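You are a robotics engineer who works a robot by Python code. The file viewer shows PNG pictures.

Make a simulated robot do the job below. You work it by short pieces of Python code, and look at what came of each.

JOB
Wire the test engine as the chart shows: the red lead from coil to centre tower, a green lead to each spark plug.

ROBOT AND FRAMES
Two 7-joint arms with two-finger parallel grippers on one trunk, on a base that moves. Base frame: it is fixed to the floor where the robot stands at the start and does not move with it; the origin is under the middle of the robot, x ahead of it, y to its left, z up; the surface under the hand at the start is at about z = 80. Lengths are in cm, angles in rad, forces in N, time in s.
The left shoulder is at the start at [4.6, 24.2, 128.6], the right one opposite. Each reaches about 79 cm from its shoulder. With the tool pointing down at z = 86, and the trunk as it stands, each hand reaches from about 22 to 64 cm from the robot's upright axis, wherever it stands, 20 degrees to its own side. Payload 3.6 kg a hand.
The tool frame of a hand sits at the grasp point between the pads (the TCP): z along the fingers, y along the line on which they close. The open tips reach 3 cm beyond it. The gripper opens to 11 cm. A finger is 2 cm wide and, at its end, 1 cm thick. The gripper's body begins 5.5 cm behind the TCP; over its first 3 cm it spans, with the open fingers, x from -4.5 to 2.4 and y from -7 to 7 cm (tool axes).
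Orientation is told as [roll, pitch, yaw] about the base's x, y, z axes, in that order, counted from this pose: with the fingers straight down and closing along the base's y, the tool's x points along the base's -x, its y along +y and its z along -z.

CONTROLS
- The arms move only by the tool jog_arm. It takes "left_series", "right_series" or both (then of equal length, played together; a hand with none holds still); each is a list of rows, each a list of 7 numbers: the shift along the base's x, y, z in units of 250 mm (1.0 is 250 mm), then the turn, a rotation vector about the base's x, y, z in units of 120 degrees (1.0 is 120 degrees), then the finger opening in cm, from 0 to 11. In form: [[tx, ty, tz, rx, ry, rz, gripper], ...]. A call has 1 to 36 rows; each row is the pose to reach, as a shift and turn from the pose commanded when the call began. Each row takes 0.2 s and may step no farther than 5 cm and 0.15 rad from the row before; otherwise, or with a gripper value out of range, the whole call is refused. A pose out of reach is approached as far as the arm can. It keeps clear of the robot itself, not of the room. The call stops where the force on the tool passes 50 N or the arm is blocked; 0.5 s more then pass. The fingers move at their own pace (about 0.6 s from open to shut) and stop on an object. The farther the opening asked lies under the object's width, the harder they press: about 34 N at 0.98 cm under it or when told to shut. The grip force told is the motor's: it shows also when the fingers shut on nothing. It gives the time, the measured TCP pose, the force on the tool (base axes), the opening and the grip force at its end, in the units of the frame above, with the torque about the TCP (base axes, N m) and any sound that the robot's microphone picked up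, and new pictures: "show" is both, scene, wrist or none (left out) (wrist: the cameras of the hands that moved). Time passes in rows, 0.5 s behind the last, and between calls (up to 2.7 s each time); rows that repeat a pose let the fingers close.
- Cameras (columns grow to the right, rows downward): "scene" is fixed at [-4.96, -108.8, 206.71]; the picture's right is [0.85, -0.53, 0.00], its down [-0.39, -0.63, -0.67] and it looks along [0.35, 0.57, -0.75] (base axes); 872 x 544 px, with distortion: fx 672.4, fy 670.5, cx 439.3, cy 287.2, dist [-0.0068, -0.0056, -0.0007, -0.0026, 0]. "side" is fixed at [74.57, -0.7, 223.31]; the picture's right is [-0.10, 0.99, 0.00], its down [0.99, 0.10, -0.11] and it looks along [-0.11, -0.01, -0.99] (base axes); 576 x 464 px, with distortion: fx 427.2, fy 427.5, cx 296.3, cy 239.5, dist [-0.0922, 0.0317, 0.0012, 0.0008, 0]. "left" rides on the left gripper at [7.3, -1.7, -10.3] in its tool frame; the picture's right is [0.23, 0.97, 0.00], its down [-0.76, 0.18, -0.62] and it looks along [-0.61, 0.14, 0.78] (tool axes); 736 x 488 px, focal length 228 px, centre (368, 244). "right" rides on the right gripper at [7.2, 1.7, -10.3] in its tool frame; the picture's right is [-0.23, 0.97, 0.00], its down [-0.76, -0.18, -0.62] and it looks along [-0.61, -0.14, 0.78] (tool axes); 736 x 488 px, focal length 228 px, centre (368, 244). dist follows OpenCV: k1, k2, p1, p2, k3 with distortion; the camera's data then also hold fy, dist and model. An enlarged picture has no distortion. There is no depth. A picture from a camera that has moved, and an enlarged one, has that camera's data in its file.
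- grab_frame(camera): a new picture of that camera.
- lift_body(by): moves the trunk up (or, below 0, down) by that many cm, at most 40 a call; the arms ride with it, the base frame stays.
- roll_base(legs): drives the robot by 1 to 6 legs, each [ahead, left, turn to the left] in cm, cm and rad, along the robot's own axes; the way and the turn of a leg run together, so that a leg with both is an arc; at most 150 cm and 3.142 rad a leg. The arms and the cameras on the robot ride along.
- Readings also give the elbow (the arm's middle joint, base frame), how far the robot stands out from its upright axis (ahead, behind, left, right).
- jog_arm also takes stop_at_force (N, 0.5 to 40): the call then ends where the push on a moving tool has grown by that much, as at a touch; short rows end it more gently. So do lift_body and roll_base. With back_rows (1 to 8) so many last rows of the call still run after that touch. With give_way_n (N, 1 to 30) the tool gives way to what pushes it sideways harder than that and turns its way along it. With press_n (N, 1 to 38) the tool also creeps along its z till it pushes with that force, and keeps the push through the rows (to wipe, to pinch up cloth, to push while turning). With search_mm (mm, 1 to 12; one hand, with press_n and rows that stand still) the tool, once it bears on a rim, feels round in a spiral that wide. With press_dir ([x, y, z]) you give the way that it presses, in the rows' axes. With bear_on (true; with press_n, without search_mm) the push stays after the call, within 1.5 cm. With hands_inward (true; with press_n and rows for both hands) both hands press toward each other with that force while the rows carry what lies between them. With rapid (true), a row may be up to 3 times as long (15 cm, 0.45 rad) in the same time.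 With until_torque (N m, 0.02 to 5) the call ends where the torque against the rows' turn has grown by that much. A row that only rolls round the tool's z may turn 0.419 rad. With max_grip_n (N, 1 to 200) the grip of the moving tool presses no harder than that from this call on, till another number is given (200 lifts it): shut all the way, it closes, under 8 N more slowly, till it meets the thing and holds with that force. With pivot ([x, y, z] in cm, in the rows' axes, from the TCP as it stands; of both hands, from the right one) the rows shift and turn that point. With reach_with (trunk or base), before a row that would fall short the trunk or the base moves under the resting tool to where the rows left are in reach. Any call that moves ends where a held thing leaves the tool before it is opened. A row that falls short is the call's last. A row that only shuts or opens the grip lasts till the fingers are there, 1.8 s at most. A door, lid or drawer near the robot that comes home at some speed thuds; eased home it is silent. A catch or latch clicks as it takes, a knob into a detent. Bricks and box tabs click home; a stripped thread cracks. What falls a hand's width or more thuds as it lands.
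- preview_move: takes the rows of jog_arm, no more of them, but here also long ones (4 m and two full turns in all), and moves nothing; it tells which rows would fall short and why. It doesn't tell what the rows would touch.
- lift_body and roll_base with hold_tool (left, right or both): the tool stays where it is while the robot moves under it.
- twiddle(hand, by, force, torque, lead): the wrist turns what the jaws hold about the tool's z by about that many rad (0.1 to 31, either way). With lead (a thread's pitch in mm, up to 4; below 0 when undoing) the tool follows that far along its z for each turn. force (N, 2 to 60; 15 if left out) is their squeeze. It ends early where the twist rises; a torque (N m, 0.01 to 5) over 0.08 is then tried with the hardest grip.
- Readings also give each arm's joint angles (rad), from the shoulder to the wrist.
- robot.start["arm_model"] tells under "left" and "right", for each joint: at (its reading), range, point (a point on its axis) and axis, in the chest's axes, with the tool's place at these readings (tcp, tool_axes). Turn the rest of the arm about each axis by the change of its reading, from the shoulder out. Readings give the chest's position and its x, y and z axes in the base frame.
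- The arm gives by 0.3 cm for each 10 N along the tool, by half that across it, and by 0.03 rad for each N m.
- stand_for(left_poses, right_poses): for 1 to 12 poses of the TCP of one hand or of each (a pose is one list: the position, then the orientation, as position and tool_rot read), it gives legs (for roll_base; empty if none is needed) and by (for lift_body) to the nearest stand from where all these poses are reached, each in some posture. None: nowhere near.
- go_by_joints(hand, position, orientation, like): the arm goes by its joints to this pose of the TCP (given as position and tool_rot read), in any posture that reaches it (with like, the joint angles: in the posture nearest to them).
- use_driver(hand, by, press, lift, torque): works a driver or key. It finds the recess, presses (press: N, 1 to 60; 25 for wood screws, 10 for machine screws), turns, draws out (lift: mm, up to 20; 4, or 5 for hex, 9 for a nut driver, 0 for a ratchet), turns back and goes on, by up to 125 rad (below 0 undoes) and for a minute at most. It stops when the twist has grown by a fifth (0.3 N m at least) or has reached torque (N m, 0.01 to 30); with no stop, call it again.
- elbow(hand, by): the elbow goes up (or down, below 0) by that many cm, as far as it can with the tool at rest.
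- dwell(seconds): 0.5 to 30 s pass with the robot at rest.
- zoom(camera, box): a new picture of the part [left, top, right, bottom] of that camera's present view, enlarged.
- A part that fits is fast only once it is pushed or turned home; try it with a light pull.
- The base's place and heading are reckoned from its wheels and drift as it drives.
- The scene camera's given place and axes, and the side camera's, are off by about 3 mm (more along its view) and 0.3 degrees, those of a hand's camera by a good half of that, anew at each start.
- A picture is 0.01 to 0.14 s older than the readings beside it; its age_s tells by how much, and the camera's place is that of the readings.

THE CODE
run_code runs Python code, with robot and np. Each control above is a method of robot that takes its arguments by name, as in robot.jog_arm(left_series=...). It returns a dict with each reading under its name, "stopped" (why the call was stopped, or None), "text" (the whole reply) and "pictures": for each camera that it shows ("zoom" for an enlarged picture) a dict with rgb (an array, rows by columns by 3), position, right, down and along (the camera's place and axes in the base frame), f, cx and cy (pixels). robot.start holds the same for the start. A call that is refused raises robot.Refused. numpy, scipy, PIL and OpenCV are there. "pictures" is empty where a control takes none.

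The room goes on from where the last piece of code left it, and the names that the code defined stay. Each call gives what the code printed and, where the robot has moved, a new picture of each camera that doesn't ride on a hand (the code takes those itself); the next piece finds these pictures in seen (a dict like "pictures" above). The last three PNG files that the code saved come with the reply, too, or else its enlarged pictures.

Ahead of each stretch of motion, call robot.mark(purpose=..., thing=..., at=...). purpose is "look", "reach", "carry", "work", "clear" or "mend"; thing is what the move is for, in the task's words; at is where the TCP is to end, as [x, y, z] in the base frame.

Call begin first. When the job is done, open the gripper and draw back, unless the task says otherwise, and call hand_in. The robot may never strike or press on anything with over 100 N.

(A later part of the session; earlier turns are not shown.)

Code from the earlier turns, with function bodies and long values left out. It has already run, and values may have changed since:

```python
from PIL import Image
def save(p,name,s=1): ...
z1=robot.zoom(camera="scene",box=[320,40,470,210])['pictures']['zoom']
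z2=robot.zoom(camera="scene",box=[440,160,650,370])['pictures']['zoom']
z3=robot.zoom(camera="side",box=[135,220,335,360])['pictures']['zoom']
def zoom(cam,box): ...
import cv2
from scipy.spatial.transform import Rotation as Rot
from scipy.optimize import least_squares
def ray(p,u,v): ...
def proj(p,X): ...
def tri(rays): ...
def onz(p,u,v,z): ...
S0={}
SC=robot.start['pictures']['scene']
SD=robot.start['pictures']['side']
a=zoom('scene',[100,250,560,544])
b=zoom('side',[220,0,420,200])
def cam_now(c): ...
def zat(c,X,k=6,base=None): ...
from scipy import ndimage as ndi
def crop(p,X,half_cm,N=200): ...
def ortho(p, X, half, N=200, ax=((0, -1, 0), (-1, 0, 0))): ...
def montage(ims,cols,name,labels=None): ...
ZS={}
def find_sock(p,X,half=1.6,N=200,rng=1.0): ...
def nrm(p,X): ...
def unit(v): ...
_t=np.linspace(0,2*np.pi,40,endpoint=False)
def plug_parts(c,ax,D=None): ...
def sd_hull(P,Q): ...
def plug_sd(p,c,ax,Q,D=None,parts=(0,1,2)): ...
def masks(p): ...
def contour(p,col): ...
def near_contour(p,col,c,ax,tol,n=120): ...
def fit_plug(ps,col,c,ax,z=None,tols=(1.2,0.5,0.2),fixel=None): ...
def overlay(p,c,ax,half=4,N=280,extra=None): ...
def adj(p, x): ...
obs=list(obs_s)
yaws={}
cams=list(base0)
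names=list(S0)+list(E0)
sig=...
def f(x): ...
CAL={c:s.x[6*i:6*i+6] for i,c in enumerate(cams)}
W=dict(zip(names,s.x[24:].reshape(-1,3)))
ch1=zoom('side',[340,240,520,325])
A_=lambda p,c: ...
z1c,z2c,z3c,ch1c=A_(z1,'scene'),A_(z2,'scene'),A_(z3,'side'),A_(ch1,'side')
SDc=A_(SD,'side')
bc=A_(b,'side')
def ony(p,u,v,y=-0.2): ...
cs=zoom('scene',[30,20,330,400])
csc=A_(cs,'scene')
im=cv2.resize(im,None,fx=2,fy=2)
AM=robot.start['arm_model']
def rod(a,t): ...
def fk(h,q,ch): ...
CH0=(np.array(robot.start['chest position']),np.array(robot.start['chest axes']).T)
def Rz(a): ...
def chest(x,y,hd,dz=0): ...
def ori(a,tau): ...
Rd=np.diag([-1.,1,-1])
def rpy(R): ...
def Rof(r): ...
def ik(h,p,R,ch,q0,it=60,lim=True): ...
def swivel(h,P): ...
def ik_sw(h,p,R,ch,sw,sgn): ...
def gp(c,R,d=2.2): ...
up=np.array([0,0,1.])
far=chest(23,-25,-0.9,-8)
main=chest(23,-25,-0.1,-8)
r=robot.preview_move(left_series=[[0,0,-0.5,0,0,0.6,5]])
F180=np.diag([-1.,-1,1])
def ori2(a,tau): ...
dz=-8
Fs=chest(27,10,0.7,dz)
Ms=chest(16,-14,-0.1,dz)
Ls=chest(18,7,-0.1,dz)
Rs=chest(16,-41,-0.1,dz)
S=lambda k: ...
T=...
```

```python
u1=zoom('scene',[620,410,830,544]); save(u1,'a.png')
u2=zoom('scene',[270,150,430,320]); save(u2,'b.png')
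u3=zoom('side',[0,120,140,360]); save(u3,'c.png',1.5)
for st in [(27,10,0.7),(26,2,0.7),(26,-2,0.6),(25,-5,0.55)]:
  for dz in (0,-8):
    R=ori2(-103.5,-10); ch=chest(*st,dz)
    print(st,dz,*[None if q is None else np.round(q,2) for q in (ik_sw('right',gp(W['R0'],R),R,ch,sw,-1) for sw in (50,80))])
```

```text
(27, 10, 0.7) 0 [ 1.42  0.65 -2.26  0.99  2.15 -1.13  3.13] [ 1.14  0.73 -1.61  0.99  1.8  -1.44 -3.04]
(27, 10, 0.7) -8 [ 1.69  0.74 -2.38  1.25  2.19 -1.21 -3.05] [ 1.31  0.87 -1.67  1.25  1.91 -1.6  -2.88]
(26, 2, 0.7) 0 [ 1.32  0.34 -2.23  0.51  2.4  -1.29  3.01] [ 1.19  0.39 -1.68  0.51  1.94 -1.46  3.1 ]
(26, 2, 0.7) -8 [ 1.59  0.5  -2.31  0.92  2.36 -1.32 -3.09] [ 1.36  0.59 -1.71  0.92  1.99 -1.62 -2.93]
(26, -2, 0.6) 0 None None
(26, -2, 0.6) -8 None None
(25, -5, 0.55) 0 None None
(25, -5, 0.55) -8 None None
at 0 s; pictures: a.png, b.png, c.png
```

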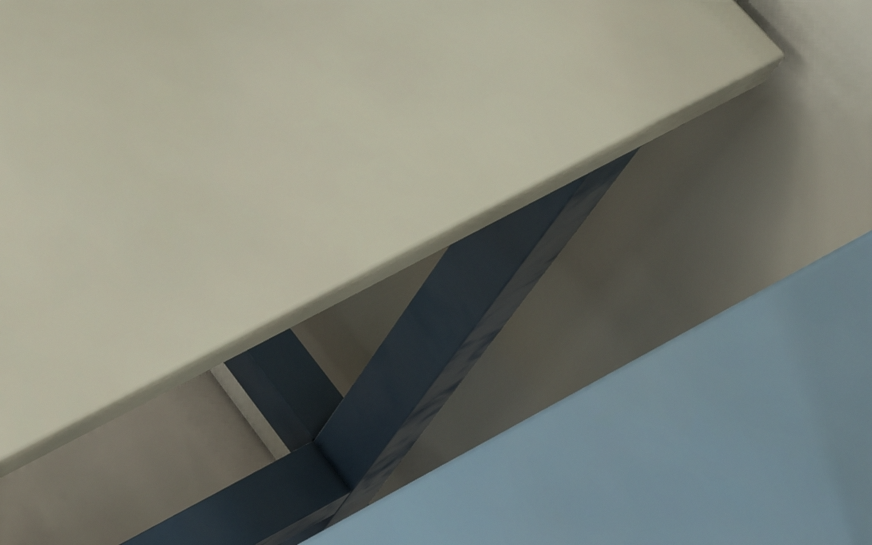

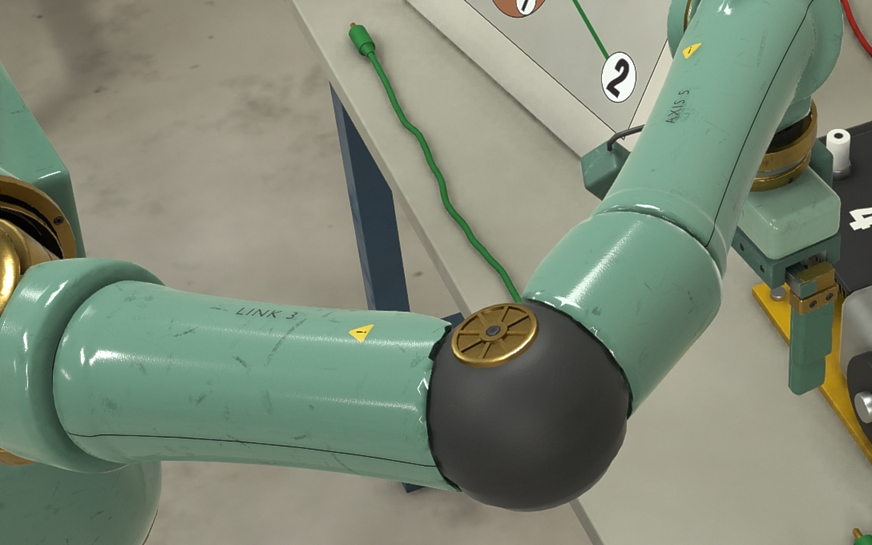

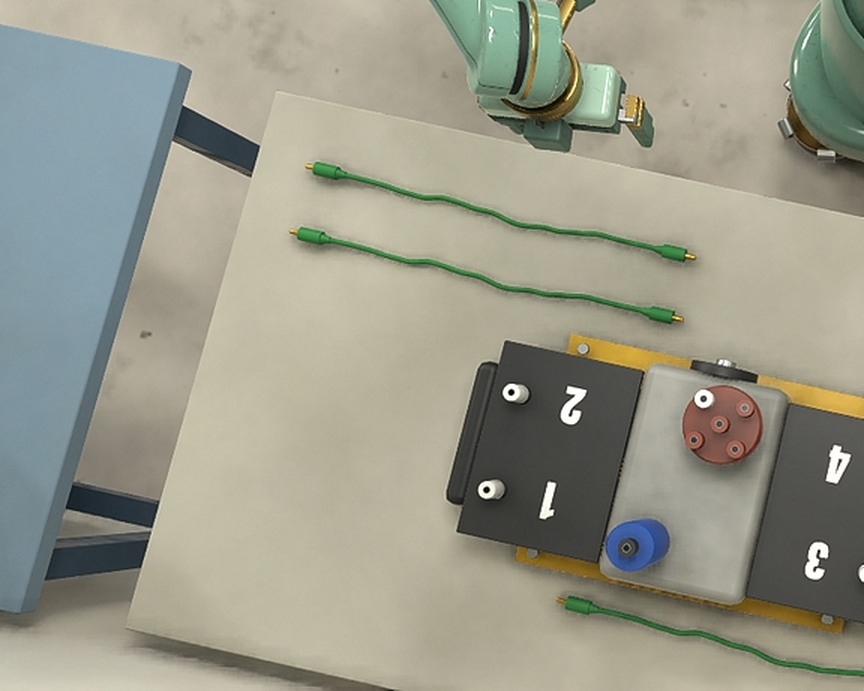

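```python
from scipy.interpolate import CubicSpline, PchipInterpolator
from scipy.spatial.transform import Slerp
ST=dict(robot.start)
def upd(r,show=True,hands=('left','right')):
    global ST
    ST={**ST,**{k:v for k,v in r.items() if k!='pictures'}}
    if show:
        print('t',r.get('clock'),'stopped:',r['stopped'],'base',ST['robot x, y, heading'],'chest z',ST['chest position'][2])
        known=set(robot.start)
        for k in r:
            if k not in known: print('  *',k,':',r[k])
        for h in hands:
            P=fk(h,ST[h+'_joint angles'],chnow())[2]
            print(' ',h,ST[h+'_position'],ST[h+'_tool_rot'],'F',ST[h+'_force'],'w',ST[h+'_grip_width'],ST[h+'_gripper_force'],'q',np.round(ST[h+'_joint angles'],2),'elb',np.round(ST[h+'_elbow']),'sw',round(swivel(h,P)))
    return r
def chnow(): return (np.array(ST['chest position']),np.array(ST['chest axes']).T)
def pose(h): return np.array(ST[h+'_position'],float),Rof(ST[h+'_tool_rot'])
GR={'left':11.,'right':11.}
def dense(h,wps,pv=2.2,smooth=True):
    p0,R0_=pose(h); Ps=[p0]+[np.array(w[0],float) for w in wps]; Rs_=[R0_]+[w[1] for w in wps]; G=[GR[h]]
    for w in wps: G.append(w[2] if len(w)>2 and w[2] is not None else G[-1])
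    Ps=np.array([p+R[:,2]*pv for p,R in zip(Ps,Rs_)]); RR=Rot.from_matrix(Rs_)
    d=[max(np.linalg.norm(Ps[i+1]-Ps[i])/5,(RR[i+1]*RR[i].inv()).magnitude()/0.15,1e-3) for i in range(len(wps))]
    s=np.r_[0,np.cumsum(d)]; L=s[-1]; s/=L
    u=np.linspace(0,1,401); P=np.c_[[np.interp(u,s,Ps[:,i]) for i in range(3)]].T; Q=Slerp(s,RR)(u).as_quat(); g=np.interp(u,s,G)
    for i in range(1,len(Q)):
        if Q[i]@Q[i-1]<0: Q[i]*=-1
    if smooth and len(wps)>1:
        sg_=min(np.diff(s).min()*400*0.35,30)
        def sm(A):
            B=np.vstack([2*A[0]-A[:0:-1],A,2*A[-1]-A[-2::-1]]); return ndi.gaussian_filter1d(B,sg_,axis=0)[400:801]
        P,Q=sm(P),sm(Q)
    Rm=Rot.from_quat(Q); return P-Rm.as_matrix()[:,:,2]*pv,Rm,g,L
def ease(n):
    t=np.linspace(0,1,1001); v=np.clip(np.minimum(t,1-t)/0.3,0,1); v=v*v*(3-2*v); s=np.cumsum(v); s/=s[-1]
    return np.interp(np.arange(1,n+1)/n,t,s)
def plan(n=None,speed=0.75,**W_):
    D={h:dense(h,w) for h,w in W_.items()}
    n=n or int(np.clip(np.ceil(max(d[3] for d in D.values())/0.7/speed),3,36)); s=ease(n)*400; rows={};tr={}
    for h,(P,Rm,g,L) in D.items():
        p0,R0_=pose(h); i=np.arange(401)
        Pn=np.c_[[np.interp(s,i,P[:,k]) for k in range(3)]].T; Rn=Slerp(i,Rm)(np.clip(s,0,400))
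        rv=(Rn*Rot.from_matrix(R0_).inv()).as_rotvec()
        rows[h+'_series']=np.c_[(Pn-p0)/25,rv/np.radians(120),np.clip(np.interp(s,i,g),0,11)].tolist(); tr[h]=(Pn,Rn.as_matrix())
    return rows,tr
def run(rows,show_=True,**kw):
    r=robot.jog_arm(**rows,**kw)
    for k,v in rows.items(): GR[k.split('_')[0]]=v[-1][6]
    return upd(r,show_,[k.split('_')[0] for k in rows])
def move(n=None,speed=0.75,kw={},check=True,**W_):
    rows,tr=plan(n,speed,**W_)
    if check:
        t=robot.preview_move(**rows)['text']
        if not t.startswith('every row is in reach'): raise RuntimeError(t)
    return run(rows,**kw)
def leg_to(x,y,hd,frm=None):
    x0,y0,h0=frm or ST['robot x, y, heading']; d=Rz(-h0)[:2,:2]@[x-x0,y-y0]; th=hd-h0
    V=np.eye(2) if abs(th)<1e-6 else np.array([[np.sin(th),-(1-np.cos(th))],[1-np.cos(th),np.sin(th)]])/th
    return [*map(float,np.linalg.solve(V,d)),float(th)]
def mark(purpose,thing,at): robot.mark(purpose=purpose,thing=thing,at=[round(float(v),1) for v in at])
Fst=(26.5,10,0.7)
Rg=ori(-103.5,-12); pg=gp(W['R0'],Rg)
pb=Rz(-0.7)@(np.array([89,8,116.])-[26.5,10,0]); Rb=Rz(-0.7)@Rg
q=ik_sw('right',pb,Rb,CH0,75,-1); print(pb,rpy(Rb),q,leg_to(*Fst))
mark('reach','red lead',pg)
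r=upd(robot.go_by_joints(hand='right',position=pb.tolist(),orientation=rpy(Rb).tolist(),like=q.tolist()))
```

```text
[ 46.514 -41.793 116.   ] [0.    0.209 0.635] [ 2.139  0.985 -2.109  1.502  2.505 -2.074  0.498] [29.240217890139096, 0.4553795438069168, 0.698]
t 5.8 stopped: None base [-0.25, -0.27, 0.002] chest z 128.72
  left [46.55, 11.54, 132.4] [0.0, 0.001, 0.002] F [1.0, 0.4, -0.3] w 10.99 0.1 q [ 2.25  0.41 -1.74  1.42  2.86 -2.15  1.75] elb [ 29.  34. 145.] sw 73
  right [46.64, -41.78, 116.01] [0.004, 0.208, 0.633] F [0.5, 0.3, 0.4] w 10.99 0.0 q [ 2.11  0.99 -2.06  1.49  2.51 -2.1   0.51] elb [ 22. -49. 136.] sw 77
at 6 s; pictures: scene, side
```

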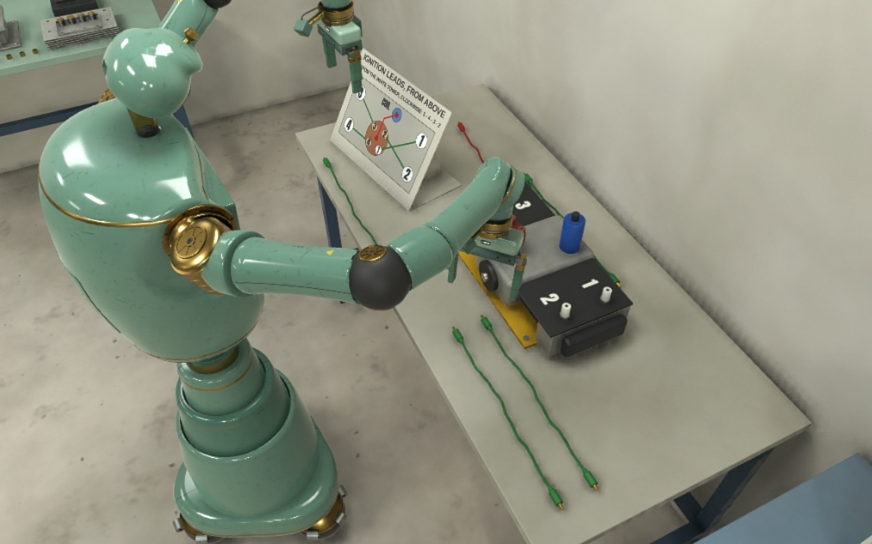

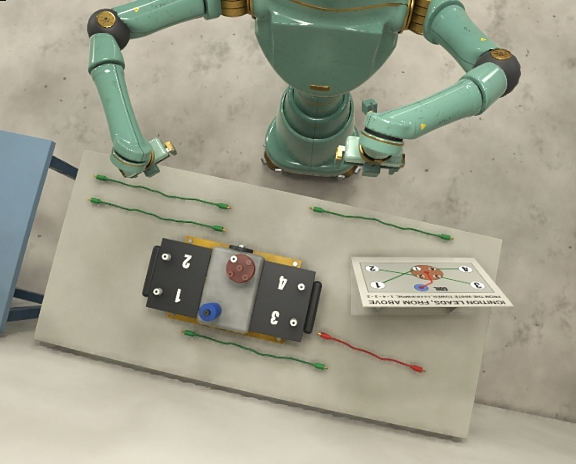

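```python
SOCK=list(S0); STANCE=0; VIEWS=[]
for c in ('left','right'):
    VIEWS.append(dict(c=c,st=0,cam={k:v for k,v in ZS[c,'T1'].items() if k!='rgb'},obs={k:q for cc,k,q in obs if cc==c}))
YAW={k:float(np.mean(v)) for k,v in yaws.items()}
def azv(a,el=0): a,el=np.radians([a,el]); return np.array([np.cos(a)*np.cos(el),np.sin(a)*np.cos(el),np.sin(el)])
OFF=np.zeros(3)  # world -> odometry frame: turn about the cap, shift x y
def w2o(X,o=None):
    o=OFF if o is None else o
    return (np.array(X)-W['TC'])@Rz(o[2]).T+W['TC']+[o[0],o[1],0]
def fixed(p,c):
    q=adj(p,CAL[c]); q['position']=w2o(q['position'])
    for k in('right','down','along'): q[k]=Rz(OFF[2])@q[k]
    return q
def shot(c,X,k=6,base=None):
    p=zat(c,X,k,base); return fixed(p,c) if c in('scene','side') else adj(p,CAL[c])
def inview(p,X,m=5):
    if (X-p['position'])@p['along']<1: return False
    u,v=proj(p,X); return m<u<p['rgb'].shape[1]-m and m<v<p['rgb'].shape[0]-m
def observe(c,names,name='a.png',rng=1.3):
    b=cam_now(c); o={};ims=[];lab=[]
    for k in names:
        X=w2o(W[k])
        if not inview(b,X): continue
        p=shot(c,X,6,b)
        if k in SOCK:
            Y,sc=find_sock(p,X,half=rng+0.7,N=240,rng=rng); im=ortho(p,Y,1.5,160)[0]; cv2.circle(im,(80,80),19,(255,0,255),1); lab.append(f'{k} {sc:.1f}')
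        else:
            Y,aa,Qs,sc=fit_plug([p],'r' if k[0]=='R' else 'g',X,azv(YAW[k]),z=X[2],fixel=0); im=overlay(p,Y,aa,3.5,160); lab.append(f'{k} {sc:.3f} {len(Qs[0])}')
        o[k]=nrm(p,Y); ims.append(im); print(k,(Y-X)[:2],round(sc,3),end='; ')
    print()
    if ims: montage(ims,7,name,lab)
    return dict(c=c,st=STANCE,cam={k:v for k,v in b.items() if k!='rgb'},obs=o),b
def keep(v,names): v['obs']={k:v['obs'][k] for k in names}; VIEWS.append(v)
v0,b0=observe('right',list(W),'c.png')
r=upd(robot.roll_base(legs=[leg_to(*Fst)])); STANCE+=1
v1,b1=observe('right',list(W),'a.png'); save(b1,'b.png',1.5)
```

```text
T1 [-1.225 -0.108] 1.169; T4 [-0.258 -0.608] 0.304; T3 [-0.675  0.425] 0.149; T2 [-0.842 -0.375] 0.273; TC [-0.608 -0.375] 0.351; coil [-0.125  1.292] 6.027; P1 [1.225 0.425] 0.132; P2 [-0.142 -0.008] 7.084; P3 [ 1.242 -0.058] 0.481; P4 [-0.925 -0.358] 0.132; A0 [-0.105  0.083] 0.009; A1 [-0.164  0.097] 0.008; B0 [-0.096  0.059] 0.009; B1 [-0.169  0.078] 0.01; C0 [ 0.391 -0.867] 0.066; C1 [0.015 0.353] 0.02; numpy/_core/fromnumeric.py:3860: RuntimeWarning: Mean of empty slice.
  return _methods._mean(a, axis=axis, dtype=dtype,
numpy/_core/_methods.py:144: RuntimeWarning: invalid value encountered in scalar divide
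  ret = ret.dtype.type(ret / rcount)
D0 [0. 0.] nan; D1 [0. 0.] nan; R0 [0. 0.] nan; R1 [0. 0.] nan; 
t 10.0 stopped: None base [26.89, 10.1, 0.703] chest z 128.71
  left [54.61, 49.57, 132.28] [0.0, 0.001, 0.705] F [-0.5, 0.5, -0.4] w 10.99 0.1 q [ 2.25  0.41 -1.74  1.42  2.86 -2.15  1.75] elb [ 27.  55. 145.] sw 73
  right [89.1, 8.96, 115.91] [0.003, 0.209, 1.339] F [-0.4, 0.1, 0.5] w 10.99 0.1 q [ 2.11  0.99 -2.06  1.49  2.51 -2.1   0.51] elb [ 76. -12. 136.] sw 77
P3 [-0.342 -0.525] 18.547; P4 [-0.258 -0.425] 10.05; C1 [ 0.226 -0.275] 0.019; D1 [-0.294 -0.712] 0.01; R0 [-0.234 -0.601] 0.011; R1 [0. 0.] nan;
at 10 s; pictures: scene, side, c.png, a.png, b.png
```

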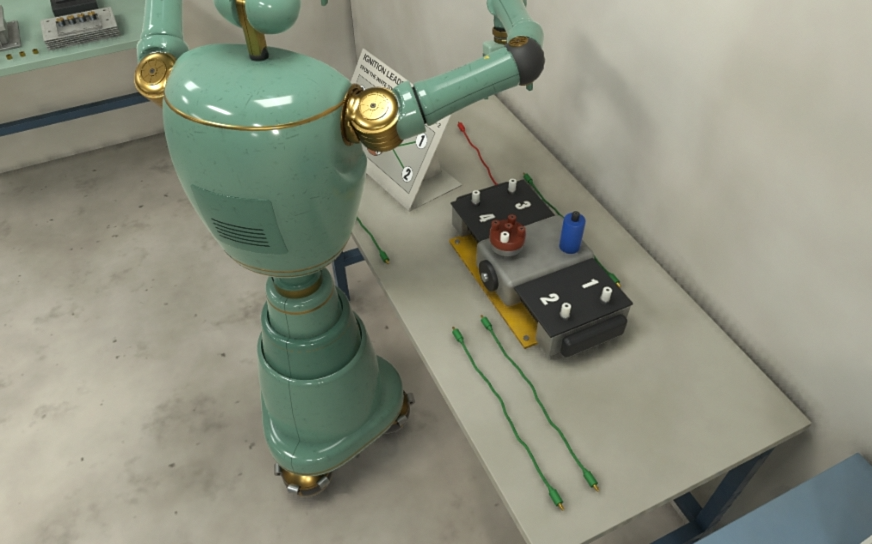

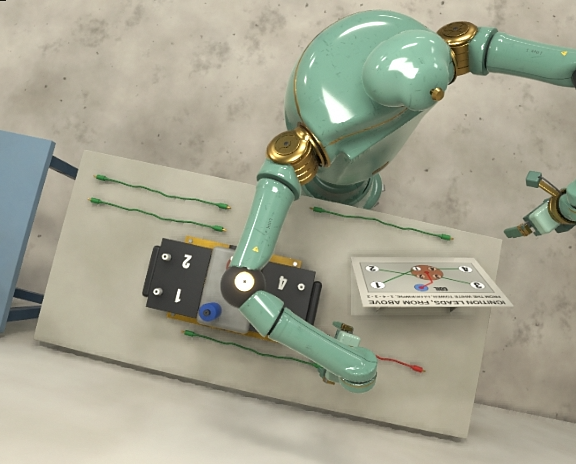

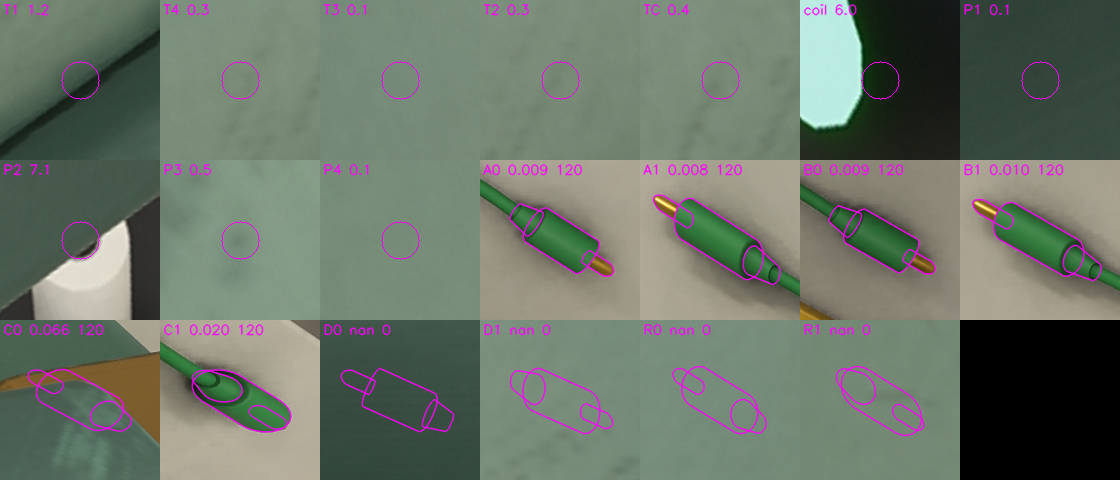

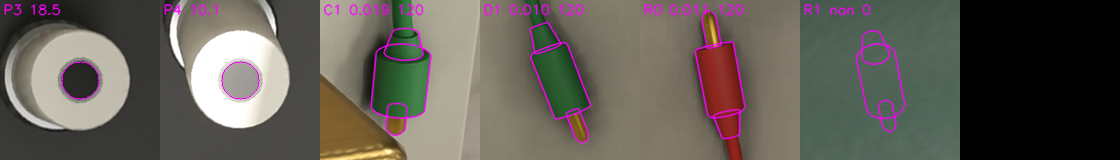

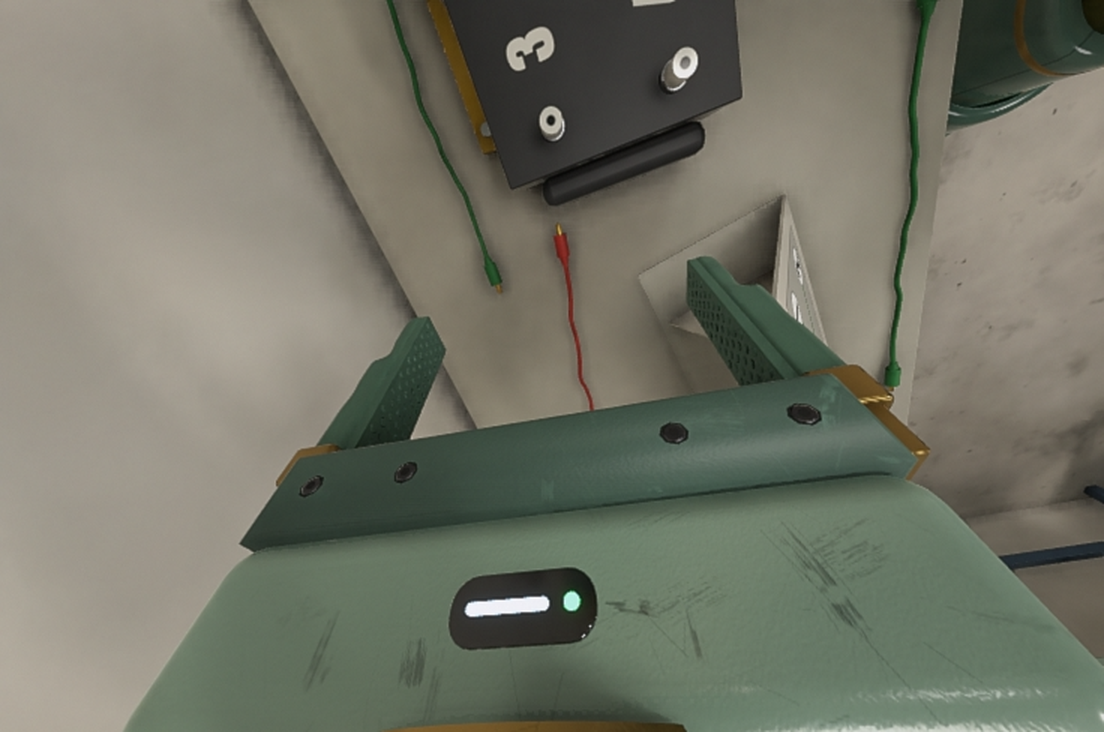

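```python
import warnings; warnings.filterwarnings('ignore')
keep(v0,['A0','A1','B0','B1']); keep(v1,['P3','P4','C1','D1','R0'])
def localise(vs):
    global OFF
    def f(o):
        r=[]
        for v in vs:
            p=adj(v['cam'],CAL[v['c']])
            for k,q in v['obs'].items():
                X=w2o(W[k],o); z=(X-p['position'])@p['along']; r+=list((nrm(p,X)-q)*z/(0.03+0.002*z))
        return np.r_[r,(o-OFF)/[2,2,0.02]]
    s=least_squares(f,OFF,loss='soft_l1'); OFF=s.x; print('OFF',OFF,'res',np.round(s.fun[:-3],1))
localise([v1])
def t2w(h,X):
    p,R=pose(h); return np.array(X,float)@R.T+p
def box_edges(lo,hi):
    C=np.array([[x,y,z] for x in(lo[0],hi[0]) for y in(lo[1],hi[1]) for z in(lo[2],hi[2])])
    return [(C[i],C[j]) for i in range(8) for j in range(i) if bin(i^j).count('1')==1]
def draw_fingers(im,M,p,h,w=None):
    w=(w or ST[h+'_grip_width'])/2
    for s in (1,-1):
        for a_,b_ in box_edges([-1,s*w,0],[1,s*(w+1),3]):
            uv=proj(p,t2w(h,[a_,b_]))@M[:,:2].T+M[:,2]; cv2.polylines(im,[(uv*16).astype(np.int32)],False,(255,255,0),1,cv2.LINE_AA,4)
ims=[]
for h in ('right','left'):
    b=cam_now(h)
    for s in (-1,1):
        X=t2w(h,[0,s*6,1.5]); p=shot(h,X,4,b); im,M=crop(p,X,2.5,500); draw_fingers(im,M,p,h); ims.append(im)
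montage(ims,2,'a.png')
```

```text
OFF [-0.498 -0.387 -0.01 ] res [-0.3 -0.   0.5 -0.3  0.3  0.3 -0.5  0.5 -0.2  0.3]
at 10 s; pictures: a.png
```

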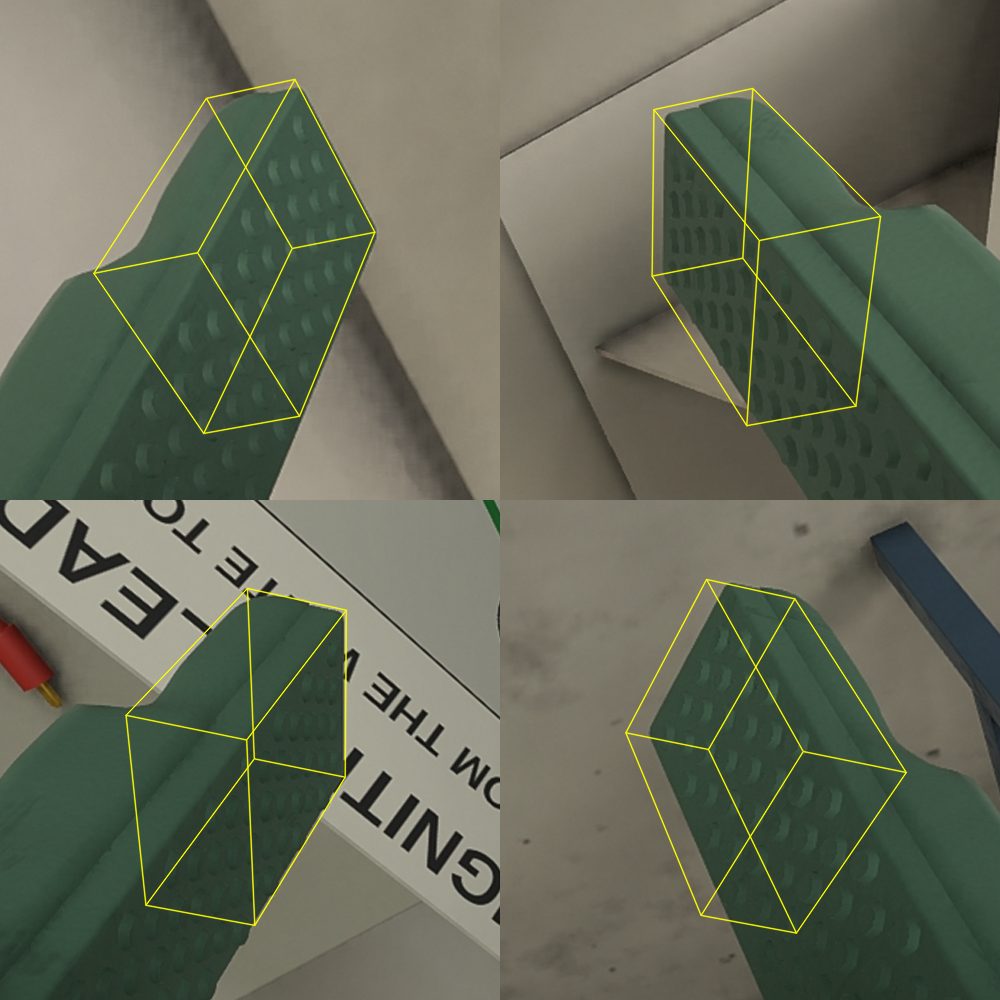

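```python
FO=[]
act={('right',-1):((375,235),(297,85)),('right',1):((164,275),(166,114)),('left',-1):((347,277),(347,111)),('left',1):((149,233),(226,82))}
for h in ('right','left'):
    b=cam_now(h)
    for s in (-1,1):
        X=t2w(h,[0,s*6,1.5]); p=shot(h,X,4,b); im,M=crop(p,X,2.5,500)
        for sx,uv in zip((-1,1),act[h,s]):
            uv=(np.array(uv)-M[:,2])/M[0,0]; FO.append((h,{k:v for k,v in b.items() if k!='rgb'},pose(h),sx,s,(uv-[p['cx'],p['cy']])/p['f']))
W0={k:v.copy() for k,v in W.items()}
def bundle():
    global OFF
    ns=STANCE; nv=len(VIEWS)
    def un(x): return x[:24].reshape(4,6),x[24:84].reshape(-1,3),np.vstack([np.zeros(3),x[84:84+3*ns].reshape(-1,3)]),x[84+3*ns:-2].reshape(-1,6),x[-2:]
    def f(x):
        C,X,O,N,dl=un(x); r=[]
        for i,c in enumerate(cams[:2]):
            p=adj(ZS[c,'T1'],C[i])
            for cc,k,q in obs:
                if cc==c: P=X[names.index(k)]; r+=list((nrm(p,P)-q)*((P-p['position'])@p['along'])/0.02)
        for v,n_ in zip(VIEWS,N):
            p=adj(v['cam'],C[cams.index(v['c'])]+n_); r+=list(n_/np.r_[[0.05]*3,[0.001]*3])
            for k,q in v['obs'].items():
                P=w2o(X[names.index(k)],O[v['st']]); r+=list((nrm(p,P)-q)*((P-p['position'])@p['along'])/0.025)
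        for h,cam,(tp,tR),sx,s,q in FO:
            p=adj(cam,C[cams.index(h)]); P=tp+tR@[sx,s*(5.5+dl[0]),3+dl[1]]; r+=list((nrm(p,P)-q)*15/0.03)
        for i,c in enumerate(cams): r+=list(C[i]/sig[c])
        r+=list(dl/0.07)+list((O[1:]/[3,3,0.03]).ravel())+list((X[10:,2]-X[10:,2].mean())/0.02)+list((X[:5,2]-X[:5,2].mean())/0.01)+list((X[6:10,2]-X[6:10,2].mean())/0.01)
        return np.array(r)
    x0=np.r_[np.concatenate([CAL[c] for c in cams]),np.array([W[k] for k in names]).ravel(),np.zeros(3*ns+6*nv+2)]
    s=least_squares(f,x0,loss='soft_l1',f_scale=2,x_scale='jac',max_nfev=25); C,X,O,N,dl=un(s.x)
    tc=W['TC'].copy()
    for i,c in enumerate(cams): CAL[c]=C[i]; print(c,C[i][:3],np.degrees(C[i][3:]))
    for k,P in zip(names,X): W[k]=P
    OFF=O[-1].copy(); print('TC',W['TC'],'R0',W['R0'],'OFF',OFF,'dl',dl,'cost',s.cost,'noise',np.abs(N).max(0))
bundle()
def pick_pose(c,az,t,clr=0.15):
    # lowest finger corner clr above the table; contact line centred on the boot, a little toward its back
    R=ori(az,-t); tt=np.radians(t); h=0.85-clr
    ax=azv(az); corner_to_mid=np.array([0,0,h])+ax*((min(h/np.tan(tt),2*np.cos(tt)) if t>0 else 2)-h*np.tan(tt))/2
    corner=np.array(c)-0.1*ax-corner_to_mid
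    return corner-R@[-1,0,3],R
pg,Rg=pick_pose(w2o(W['R0']),YAW['R0']+np.degrees(OFF[2]),12); print(pg,Rg.T@(w2o(W['R0'])-pg))
rows,tr=plan(right=[(pg+[0,0,5],Rg,3.6)]); print(robot.preview_move(**rows)['text'],len(rows['right_series']))
for dz in(0,-8):
  for sw in (40,75,100):
    ch=(chnow()[0]+[0,0,dz],chnow()[1]); q=ik_sw('right',pg,Rg,ch,sw,-1); P=fk('right',q,ch)[2]; print(dz,sw,q,P[3],P[5])
```

```text
scene [-0.113  0.009  0.412] [0.136 0.239 0.345]
side [-0.143 -0.076  0.159] [0.011 0.008 0.067]
left [ 0.003  0.009 -0.092] [0.02  0.007 0.116]
right [-0.175  0.023 -0.051] [-0.07   0.071  0.033]
TC [ 71.175 -18.015  97.92 ] R0 [89.894 10.186 80.945] OFF [-0.326 -0.331 -0.01 ] dl [ 0.107 -0.001] cost 13.041649304085851 noise [0.013 0.02  0.042 0.    0.    0.001]
[90.002 10.3   83.387] [0.127 0.    2.524]
every row is in reach 11
0 40 [ 1.495  0.597 -2.452  0.977  2.313 -1.081 -0.069] [ 76.219  -0.132 122.399] [ 90.966  14.131 101.972]
0 75 [ 1.193  0.732 -1.716  0.977  1.87  -1.438  0.108] [ 75.105  -4.637 117.28 ] [ 90.966  14.131 101.972]
0 100 [ 0.935  0.706 -1.155  0.978  1.608 -1.699  0.149] [ 73.005  -5.765 112.914] [ 90.965  14.131 101.972]
-8 40 [ 1.774  0.669 -2.574  1.231  2.339 -1.144  0.023] [ 77.08   -2.153 121.469] [ 90.966  14.131 101.973]
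-8 75 [ 1.392  0.865 -1.793  1.231  1.972 -1.588  0.258] [ 76.485  -7.639 114.403] [ 90.966  14.131 101.972]
-8 100 [ 1.026  0.841 -1.152  1.231  1.782 -1.929  0.35 ] [ 74.485  -8.794 108.375] [ 90.965  14.131 101.972]
at 10 s; pictures: scene, side, 149_zoom.png, 151_zoom.png, 152_zoom.png
```

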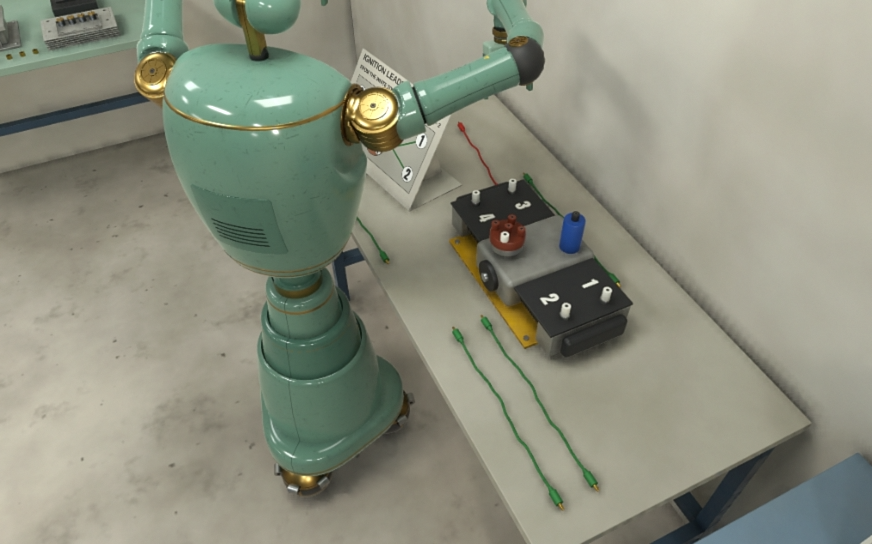

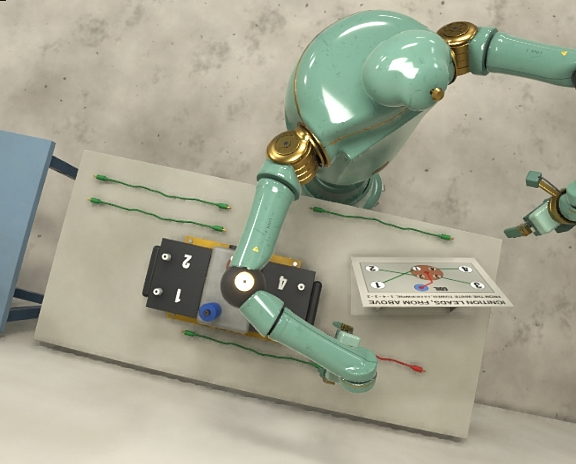

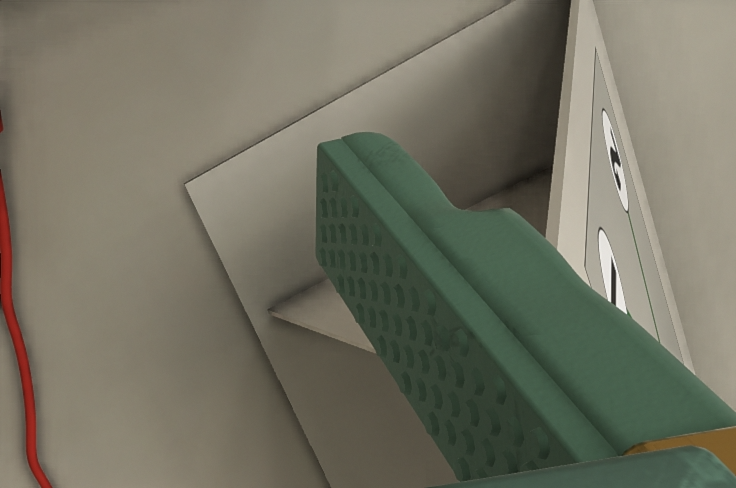

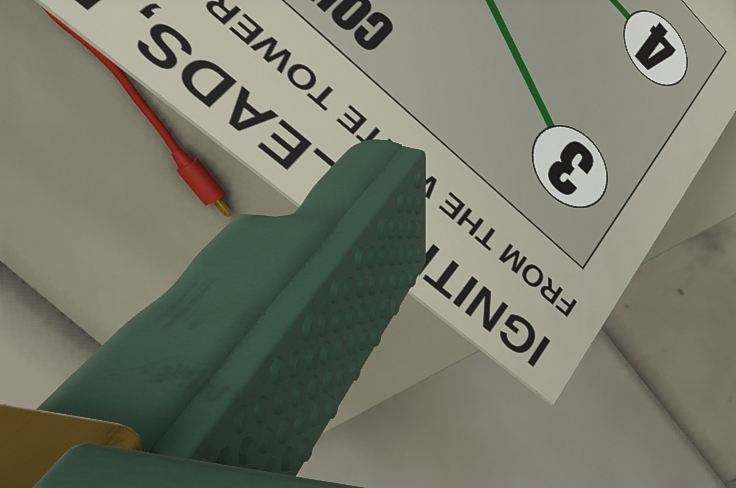

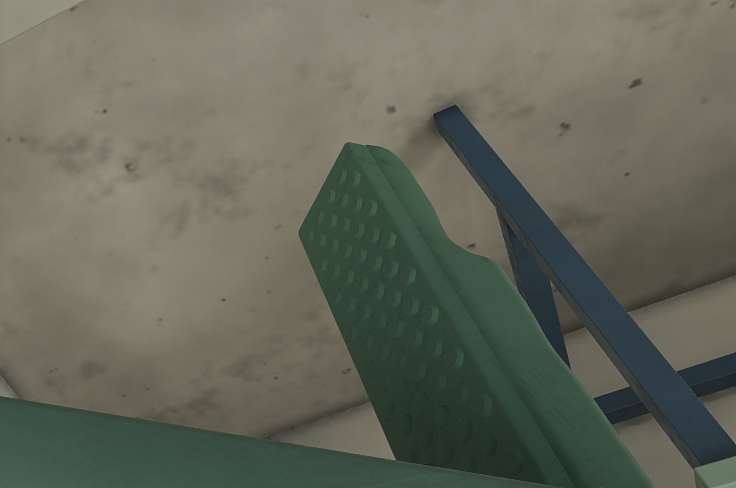

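```python
mark('reach','red lead',pg)
r=move(right=[(pg+[0,0,3.5],Rg,3.6)],speed=0.6)
v2,b2=observe('right',['R0','D1','P3','P4'],'a.png'); save(b2,'b.png',1.5)
```

```text
t 13.3 stopped: None base [26.88, 10.1, 0.703] chest z 128.69
  * right joints allow a turn about the tool's z of : [2.967, -3.142]
  right [90.18, 10.06, 87.0] [0.0, 0.211, 1.328] F [1.0, 0.2, 0.6] w 3.56 0.1 q [ 1.4   0.78 -1.98  1.1   2.01 -1.39  0.13] elb [ 76.  -5. 122.] sw 65
R0 [ 0.235 -0.196] 0.005; D1 [ 0.216 -0.211] 0.017;
at 13 s; pictures: scene, side, a.png, b.png
```

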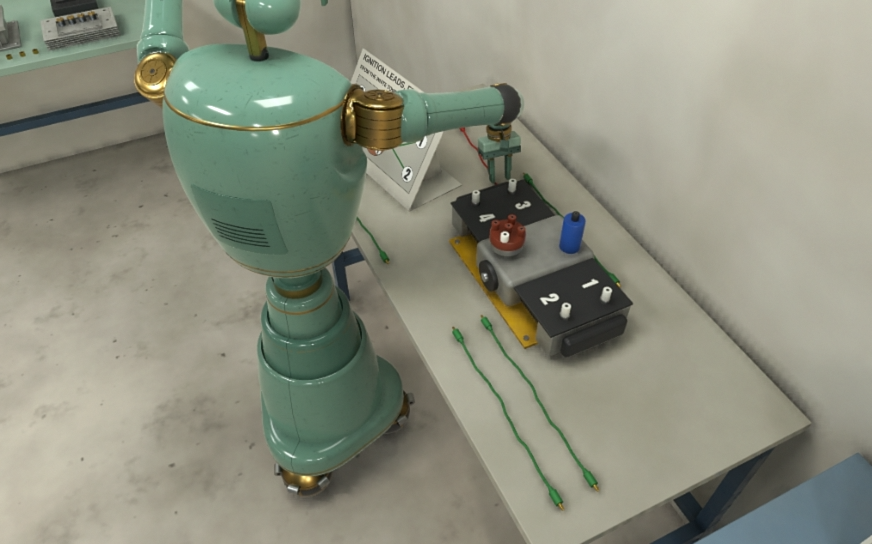

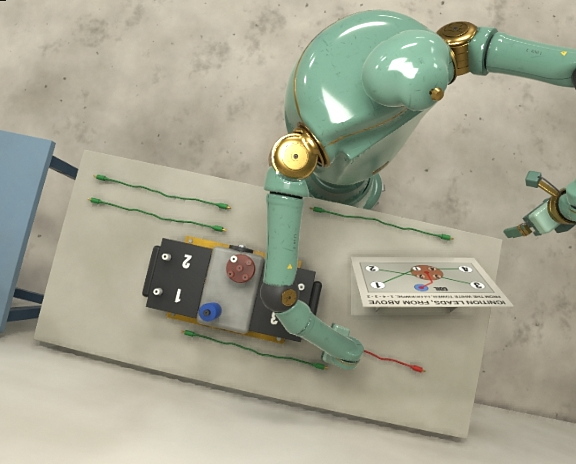

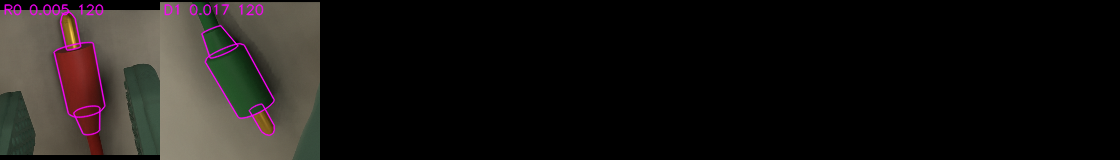

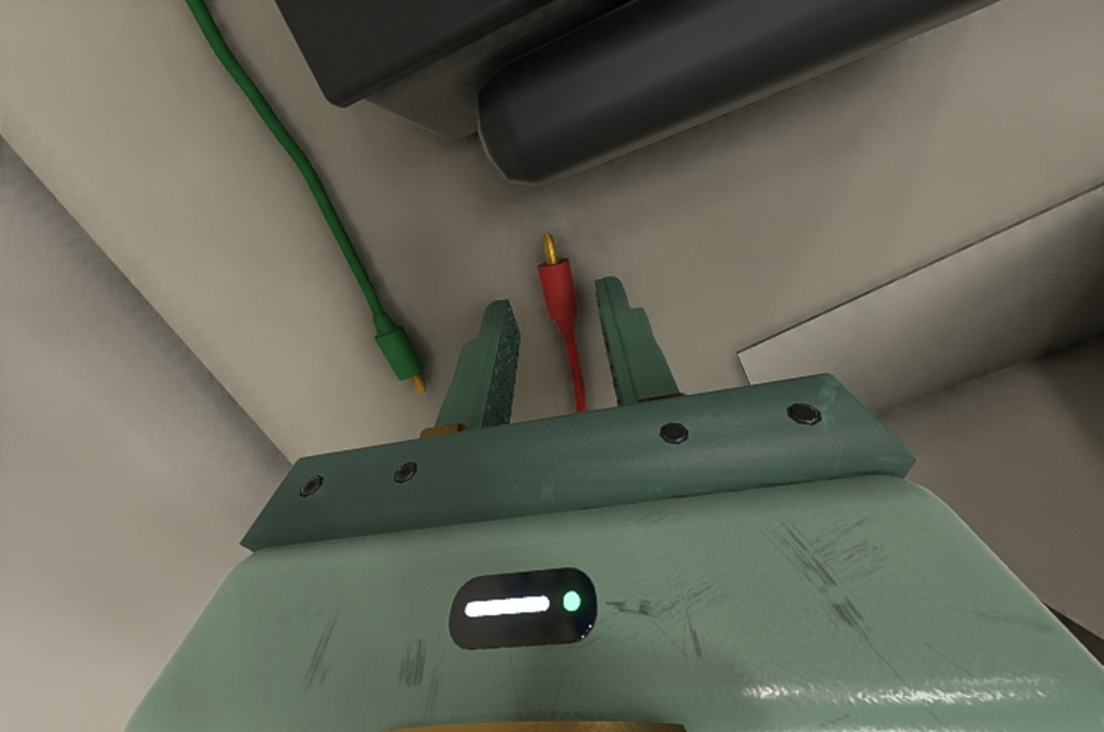

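```python
def see_plug(h,col,X,az,z=None,k=4):
    p=shot(h,X,k); c,ax,Qs,e=fit_plug([p],col,X,azv(az),z=X[2] if z is None else z,fixel=0)
    c2,ax2,_,e2=fit_plug([p],col,c,ax,fixel=0,tols=(0.2,))
    print(h,'plug',c,round(np.degrees(np.arctan2(ax[1],ax[0])),1),round(e,3),'free',c2,round(e2,3))
    return c,float(np.degrees(np.arctan2(ax[1],ax[0]))),overlay(p,c,ax,4,400)
c,az,im=see_plug('right','r',w2o(W['R0']),-104)
pg,Rg=pick_pose(c,az,12,0.1); print(pg)
r=move(right=[(pg,Rg)],n=7,kw=dict(stop_at_force=5))
c1,az1,im1=see_plug('right','r',c,az)
p,R=pose('right'); print('in tool',R.T@(c1-p))
montage([im,im1],2,'a.png')
```

```text
right plug [90.08   9.467 80.945] -104.4 0.005 free [90.087  9.475 80.89 ] 0.006
[90.241 10.091 83.337]
t 15.5 stopped: None base [26.88, 10.1, 0.703] chest z 128.69
  * right joints allow a turn about the tool's z of : [3.142, -3.142]
  right [90.21, 10.24, 83.26] [0.0, 0.211, 1.321] F [1.2, 0.4, 0.0] w 3.56 0.0 q [ 1.3   0.71 -1.96  0.96  2.   -1.33  0.06] elb [ 76.  -3. 119.] sw 64
right plug [90.015  9.523 80.944] -104.4 0.006 free [90.025  9.533 80.875] 0.005
in tool [0.242 0.012 2.42 ]
at 15 s; pictures: scene, side, a.png
```

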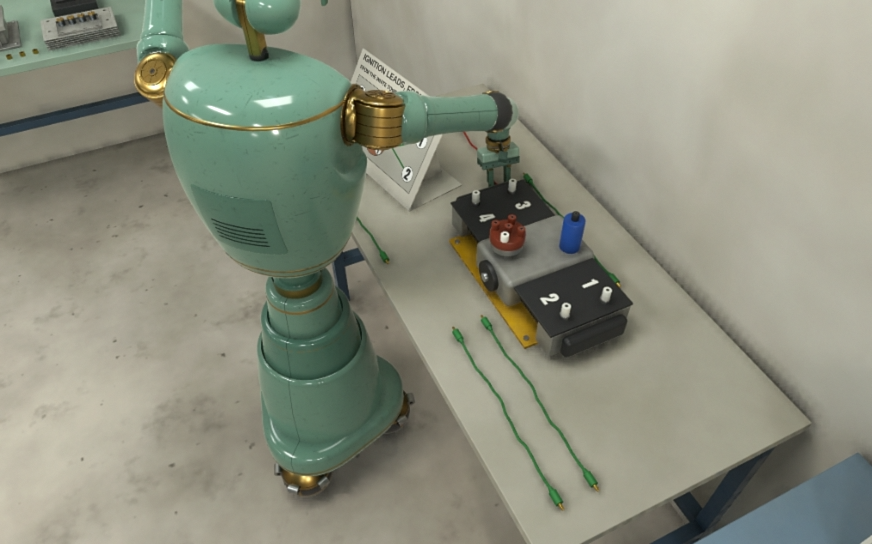

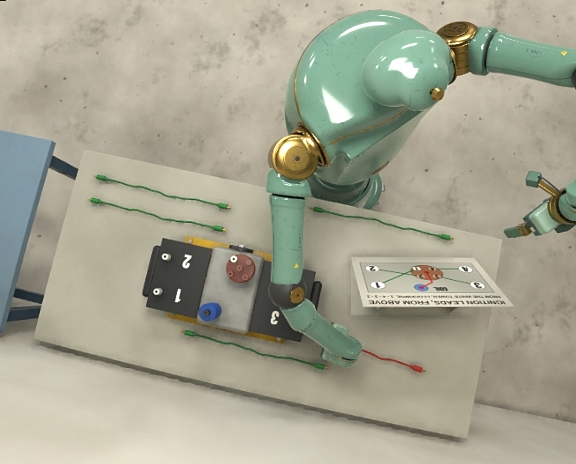

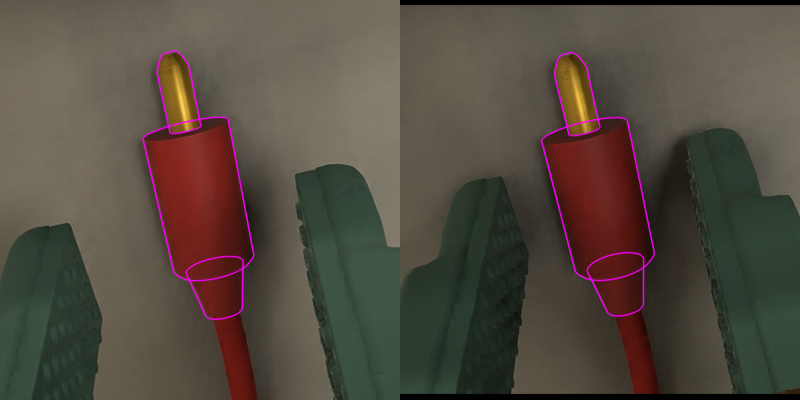

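```python
def grip(**ws):
    return run({h+'_series':[[0,0,0,0,0,0,w]] for h,w in ws.items()})
IH={}
def inhand(h,col,c0=None,a0=None,k=4):
    p,R=pose(h); c0=IH[h][0] if c0 is None else np.array(c0,float); a0=IH[h][1] if a0 is None else unit(a0)
    z=shot(h,p+R@(c0+0.5*a0),k)
    c,ax,Qs,e=fit_plug([z],col,p+R@c0,R@a0,tols=(0.5,0.2,0.08))
    IH[h]=(R.T@(c-p),R.T@ax); a=IH[h][1]
    print(h,'in hand',IH[h][0],'angle',round(np.degrees(np.arctan2(a[0],a[2])),1),'side',round(np.degrees(np.arcsin(a[1])),1),'tip',IH[h][0]+2.83*a,'err',round(e,3),len(Qs[0]))
    return overlay(z,c,ax,3.5,400)
r=grip(right=0)
im=inhand('right','r',[0.2,0,2.45],[np.sin(np.radians(78)),0,np.cos(np.radians(78))])
montage([im],1,'a.png')
```

```text
t 16.0 stopped: None base [26.88, 10.1, 0.703] chest z 128.69
  * left_mean force : [-0.07, -0.19, -0.15]
  * right_mean force : [-0.16, 0.04, 0.13]
  * right joints allow a turn about the tool's z of : [3.142, -3.142]
  right [90.19, 10.19, 83.21] [0.002, 0.213, 1.321] F [-0.2, 0.8, 0.0] w 1.54 33.7 q [ 1.3   0.71 -1.96  0.96  2.   -1.32  0.06] elb [ 76.  -4. 119.] sw 64
right in hand [ 0.033 -0.093  2.805] angle 74.1 side 1.3 tip [ 2.755 -0.027  3.578] err 0.019 120
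at 16 s; pictures: scene, side, a.png
```

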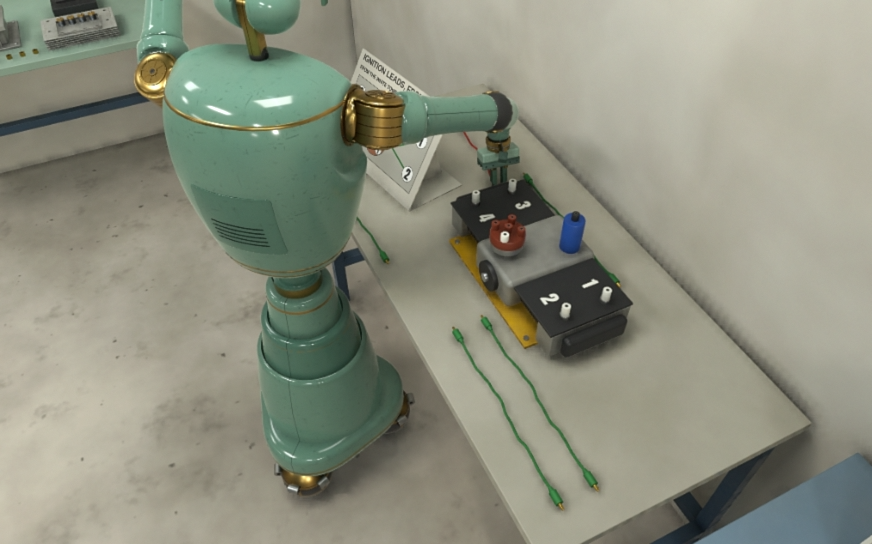

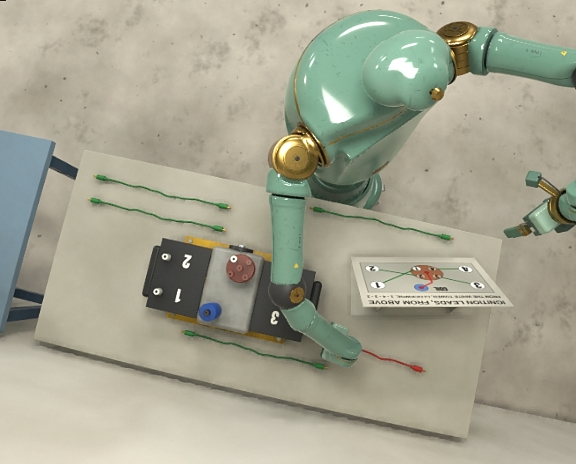

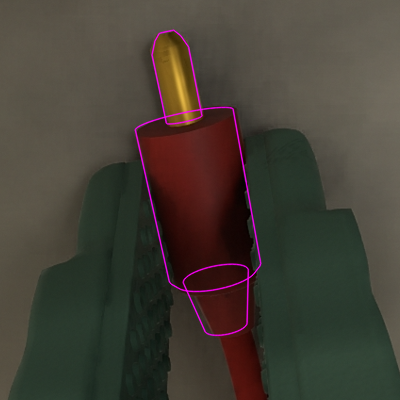

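```python
IH['right']=(np.array([0.2,0,2.48]),azv(12)[[0,2,1]])
def at(h,c,R): return np.array(c,float)-R@IH[h][0]
R1_=ori(-104,-5); R2_=ori(-115,45)
mark('carry','red lead',at('right',[88,9,126],R2_))
r=move(right=[(at('right',[91,13,102],R1_),R1_),(at('right',[88,9,126],R2_),R2_)],n=24)
s1=shot('scene',[88,12,112],3); s2=shot('side',[88,12,112],3)
save(s1,'a.png'); save(s2,'b.png',1.5); save(cam_now('right'),'c.png')
```

```text
t 21.0 stopped: None base [26.88, 10.1, 0.703] chest z 128.86
  * right joints allow a turn about the tool's z of : [2.618, -3.316]
  right [87.35, 7.55, 127.95] [0.006, -0.789, 1.127] F [0.1, 0.4, -0.5] w 1.54 34.0 q [ 2.08  1.59 -1.57  1.98  2.15 -1.4   0.4 ] elb [ 68. -27. 130.] sw 106
at 22 s; pictures: scene, side, a.png, b.png, c.png
```

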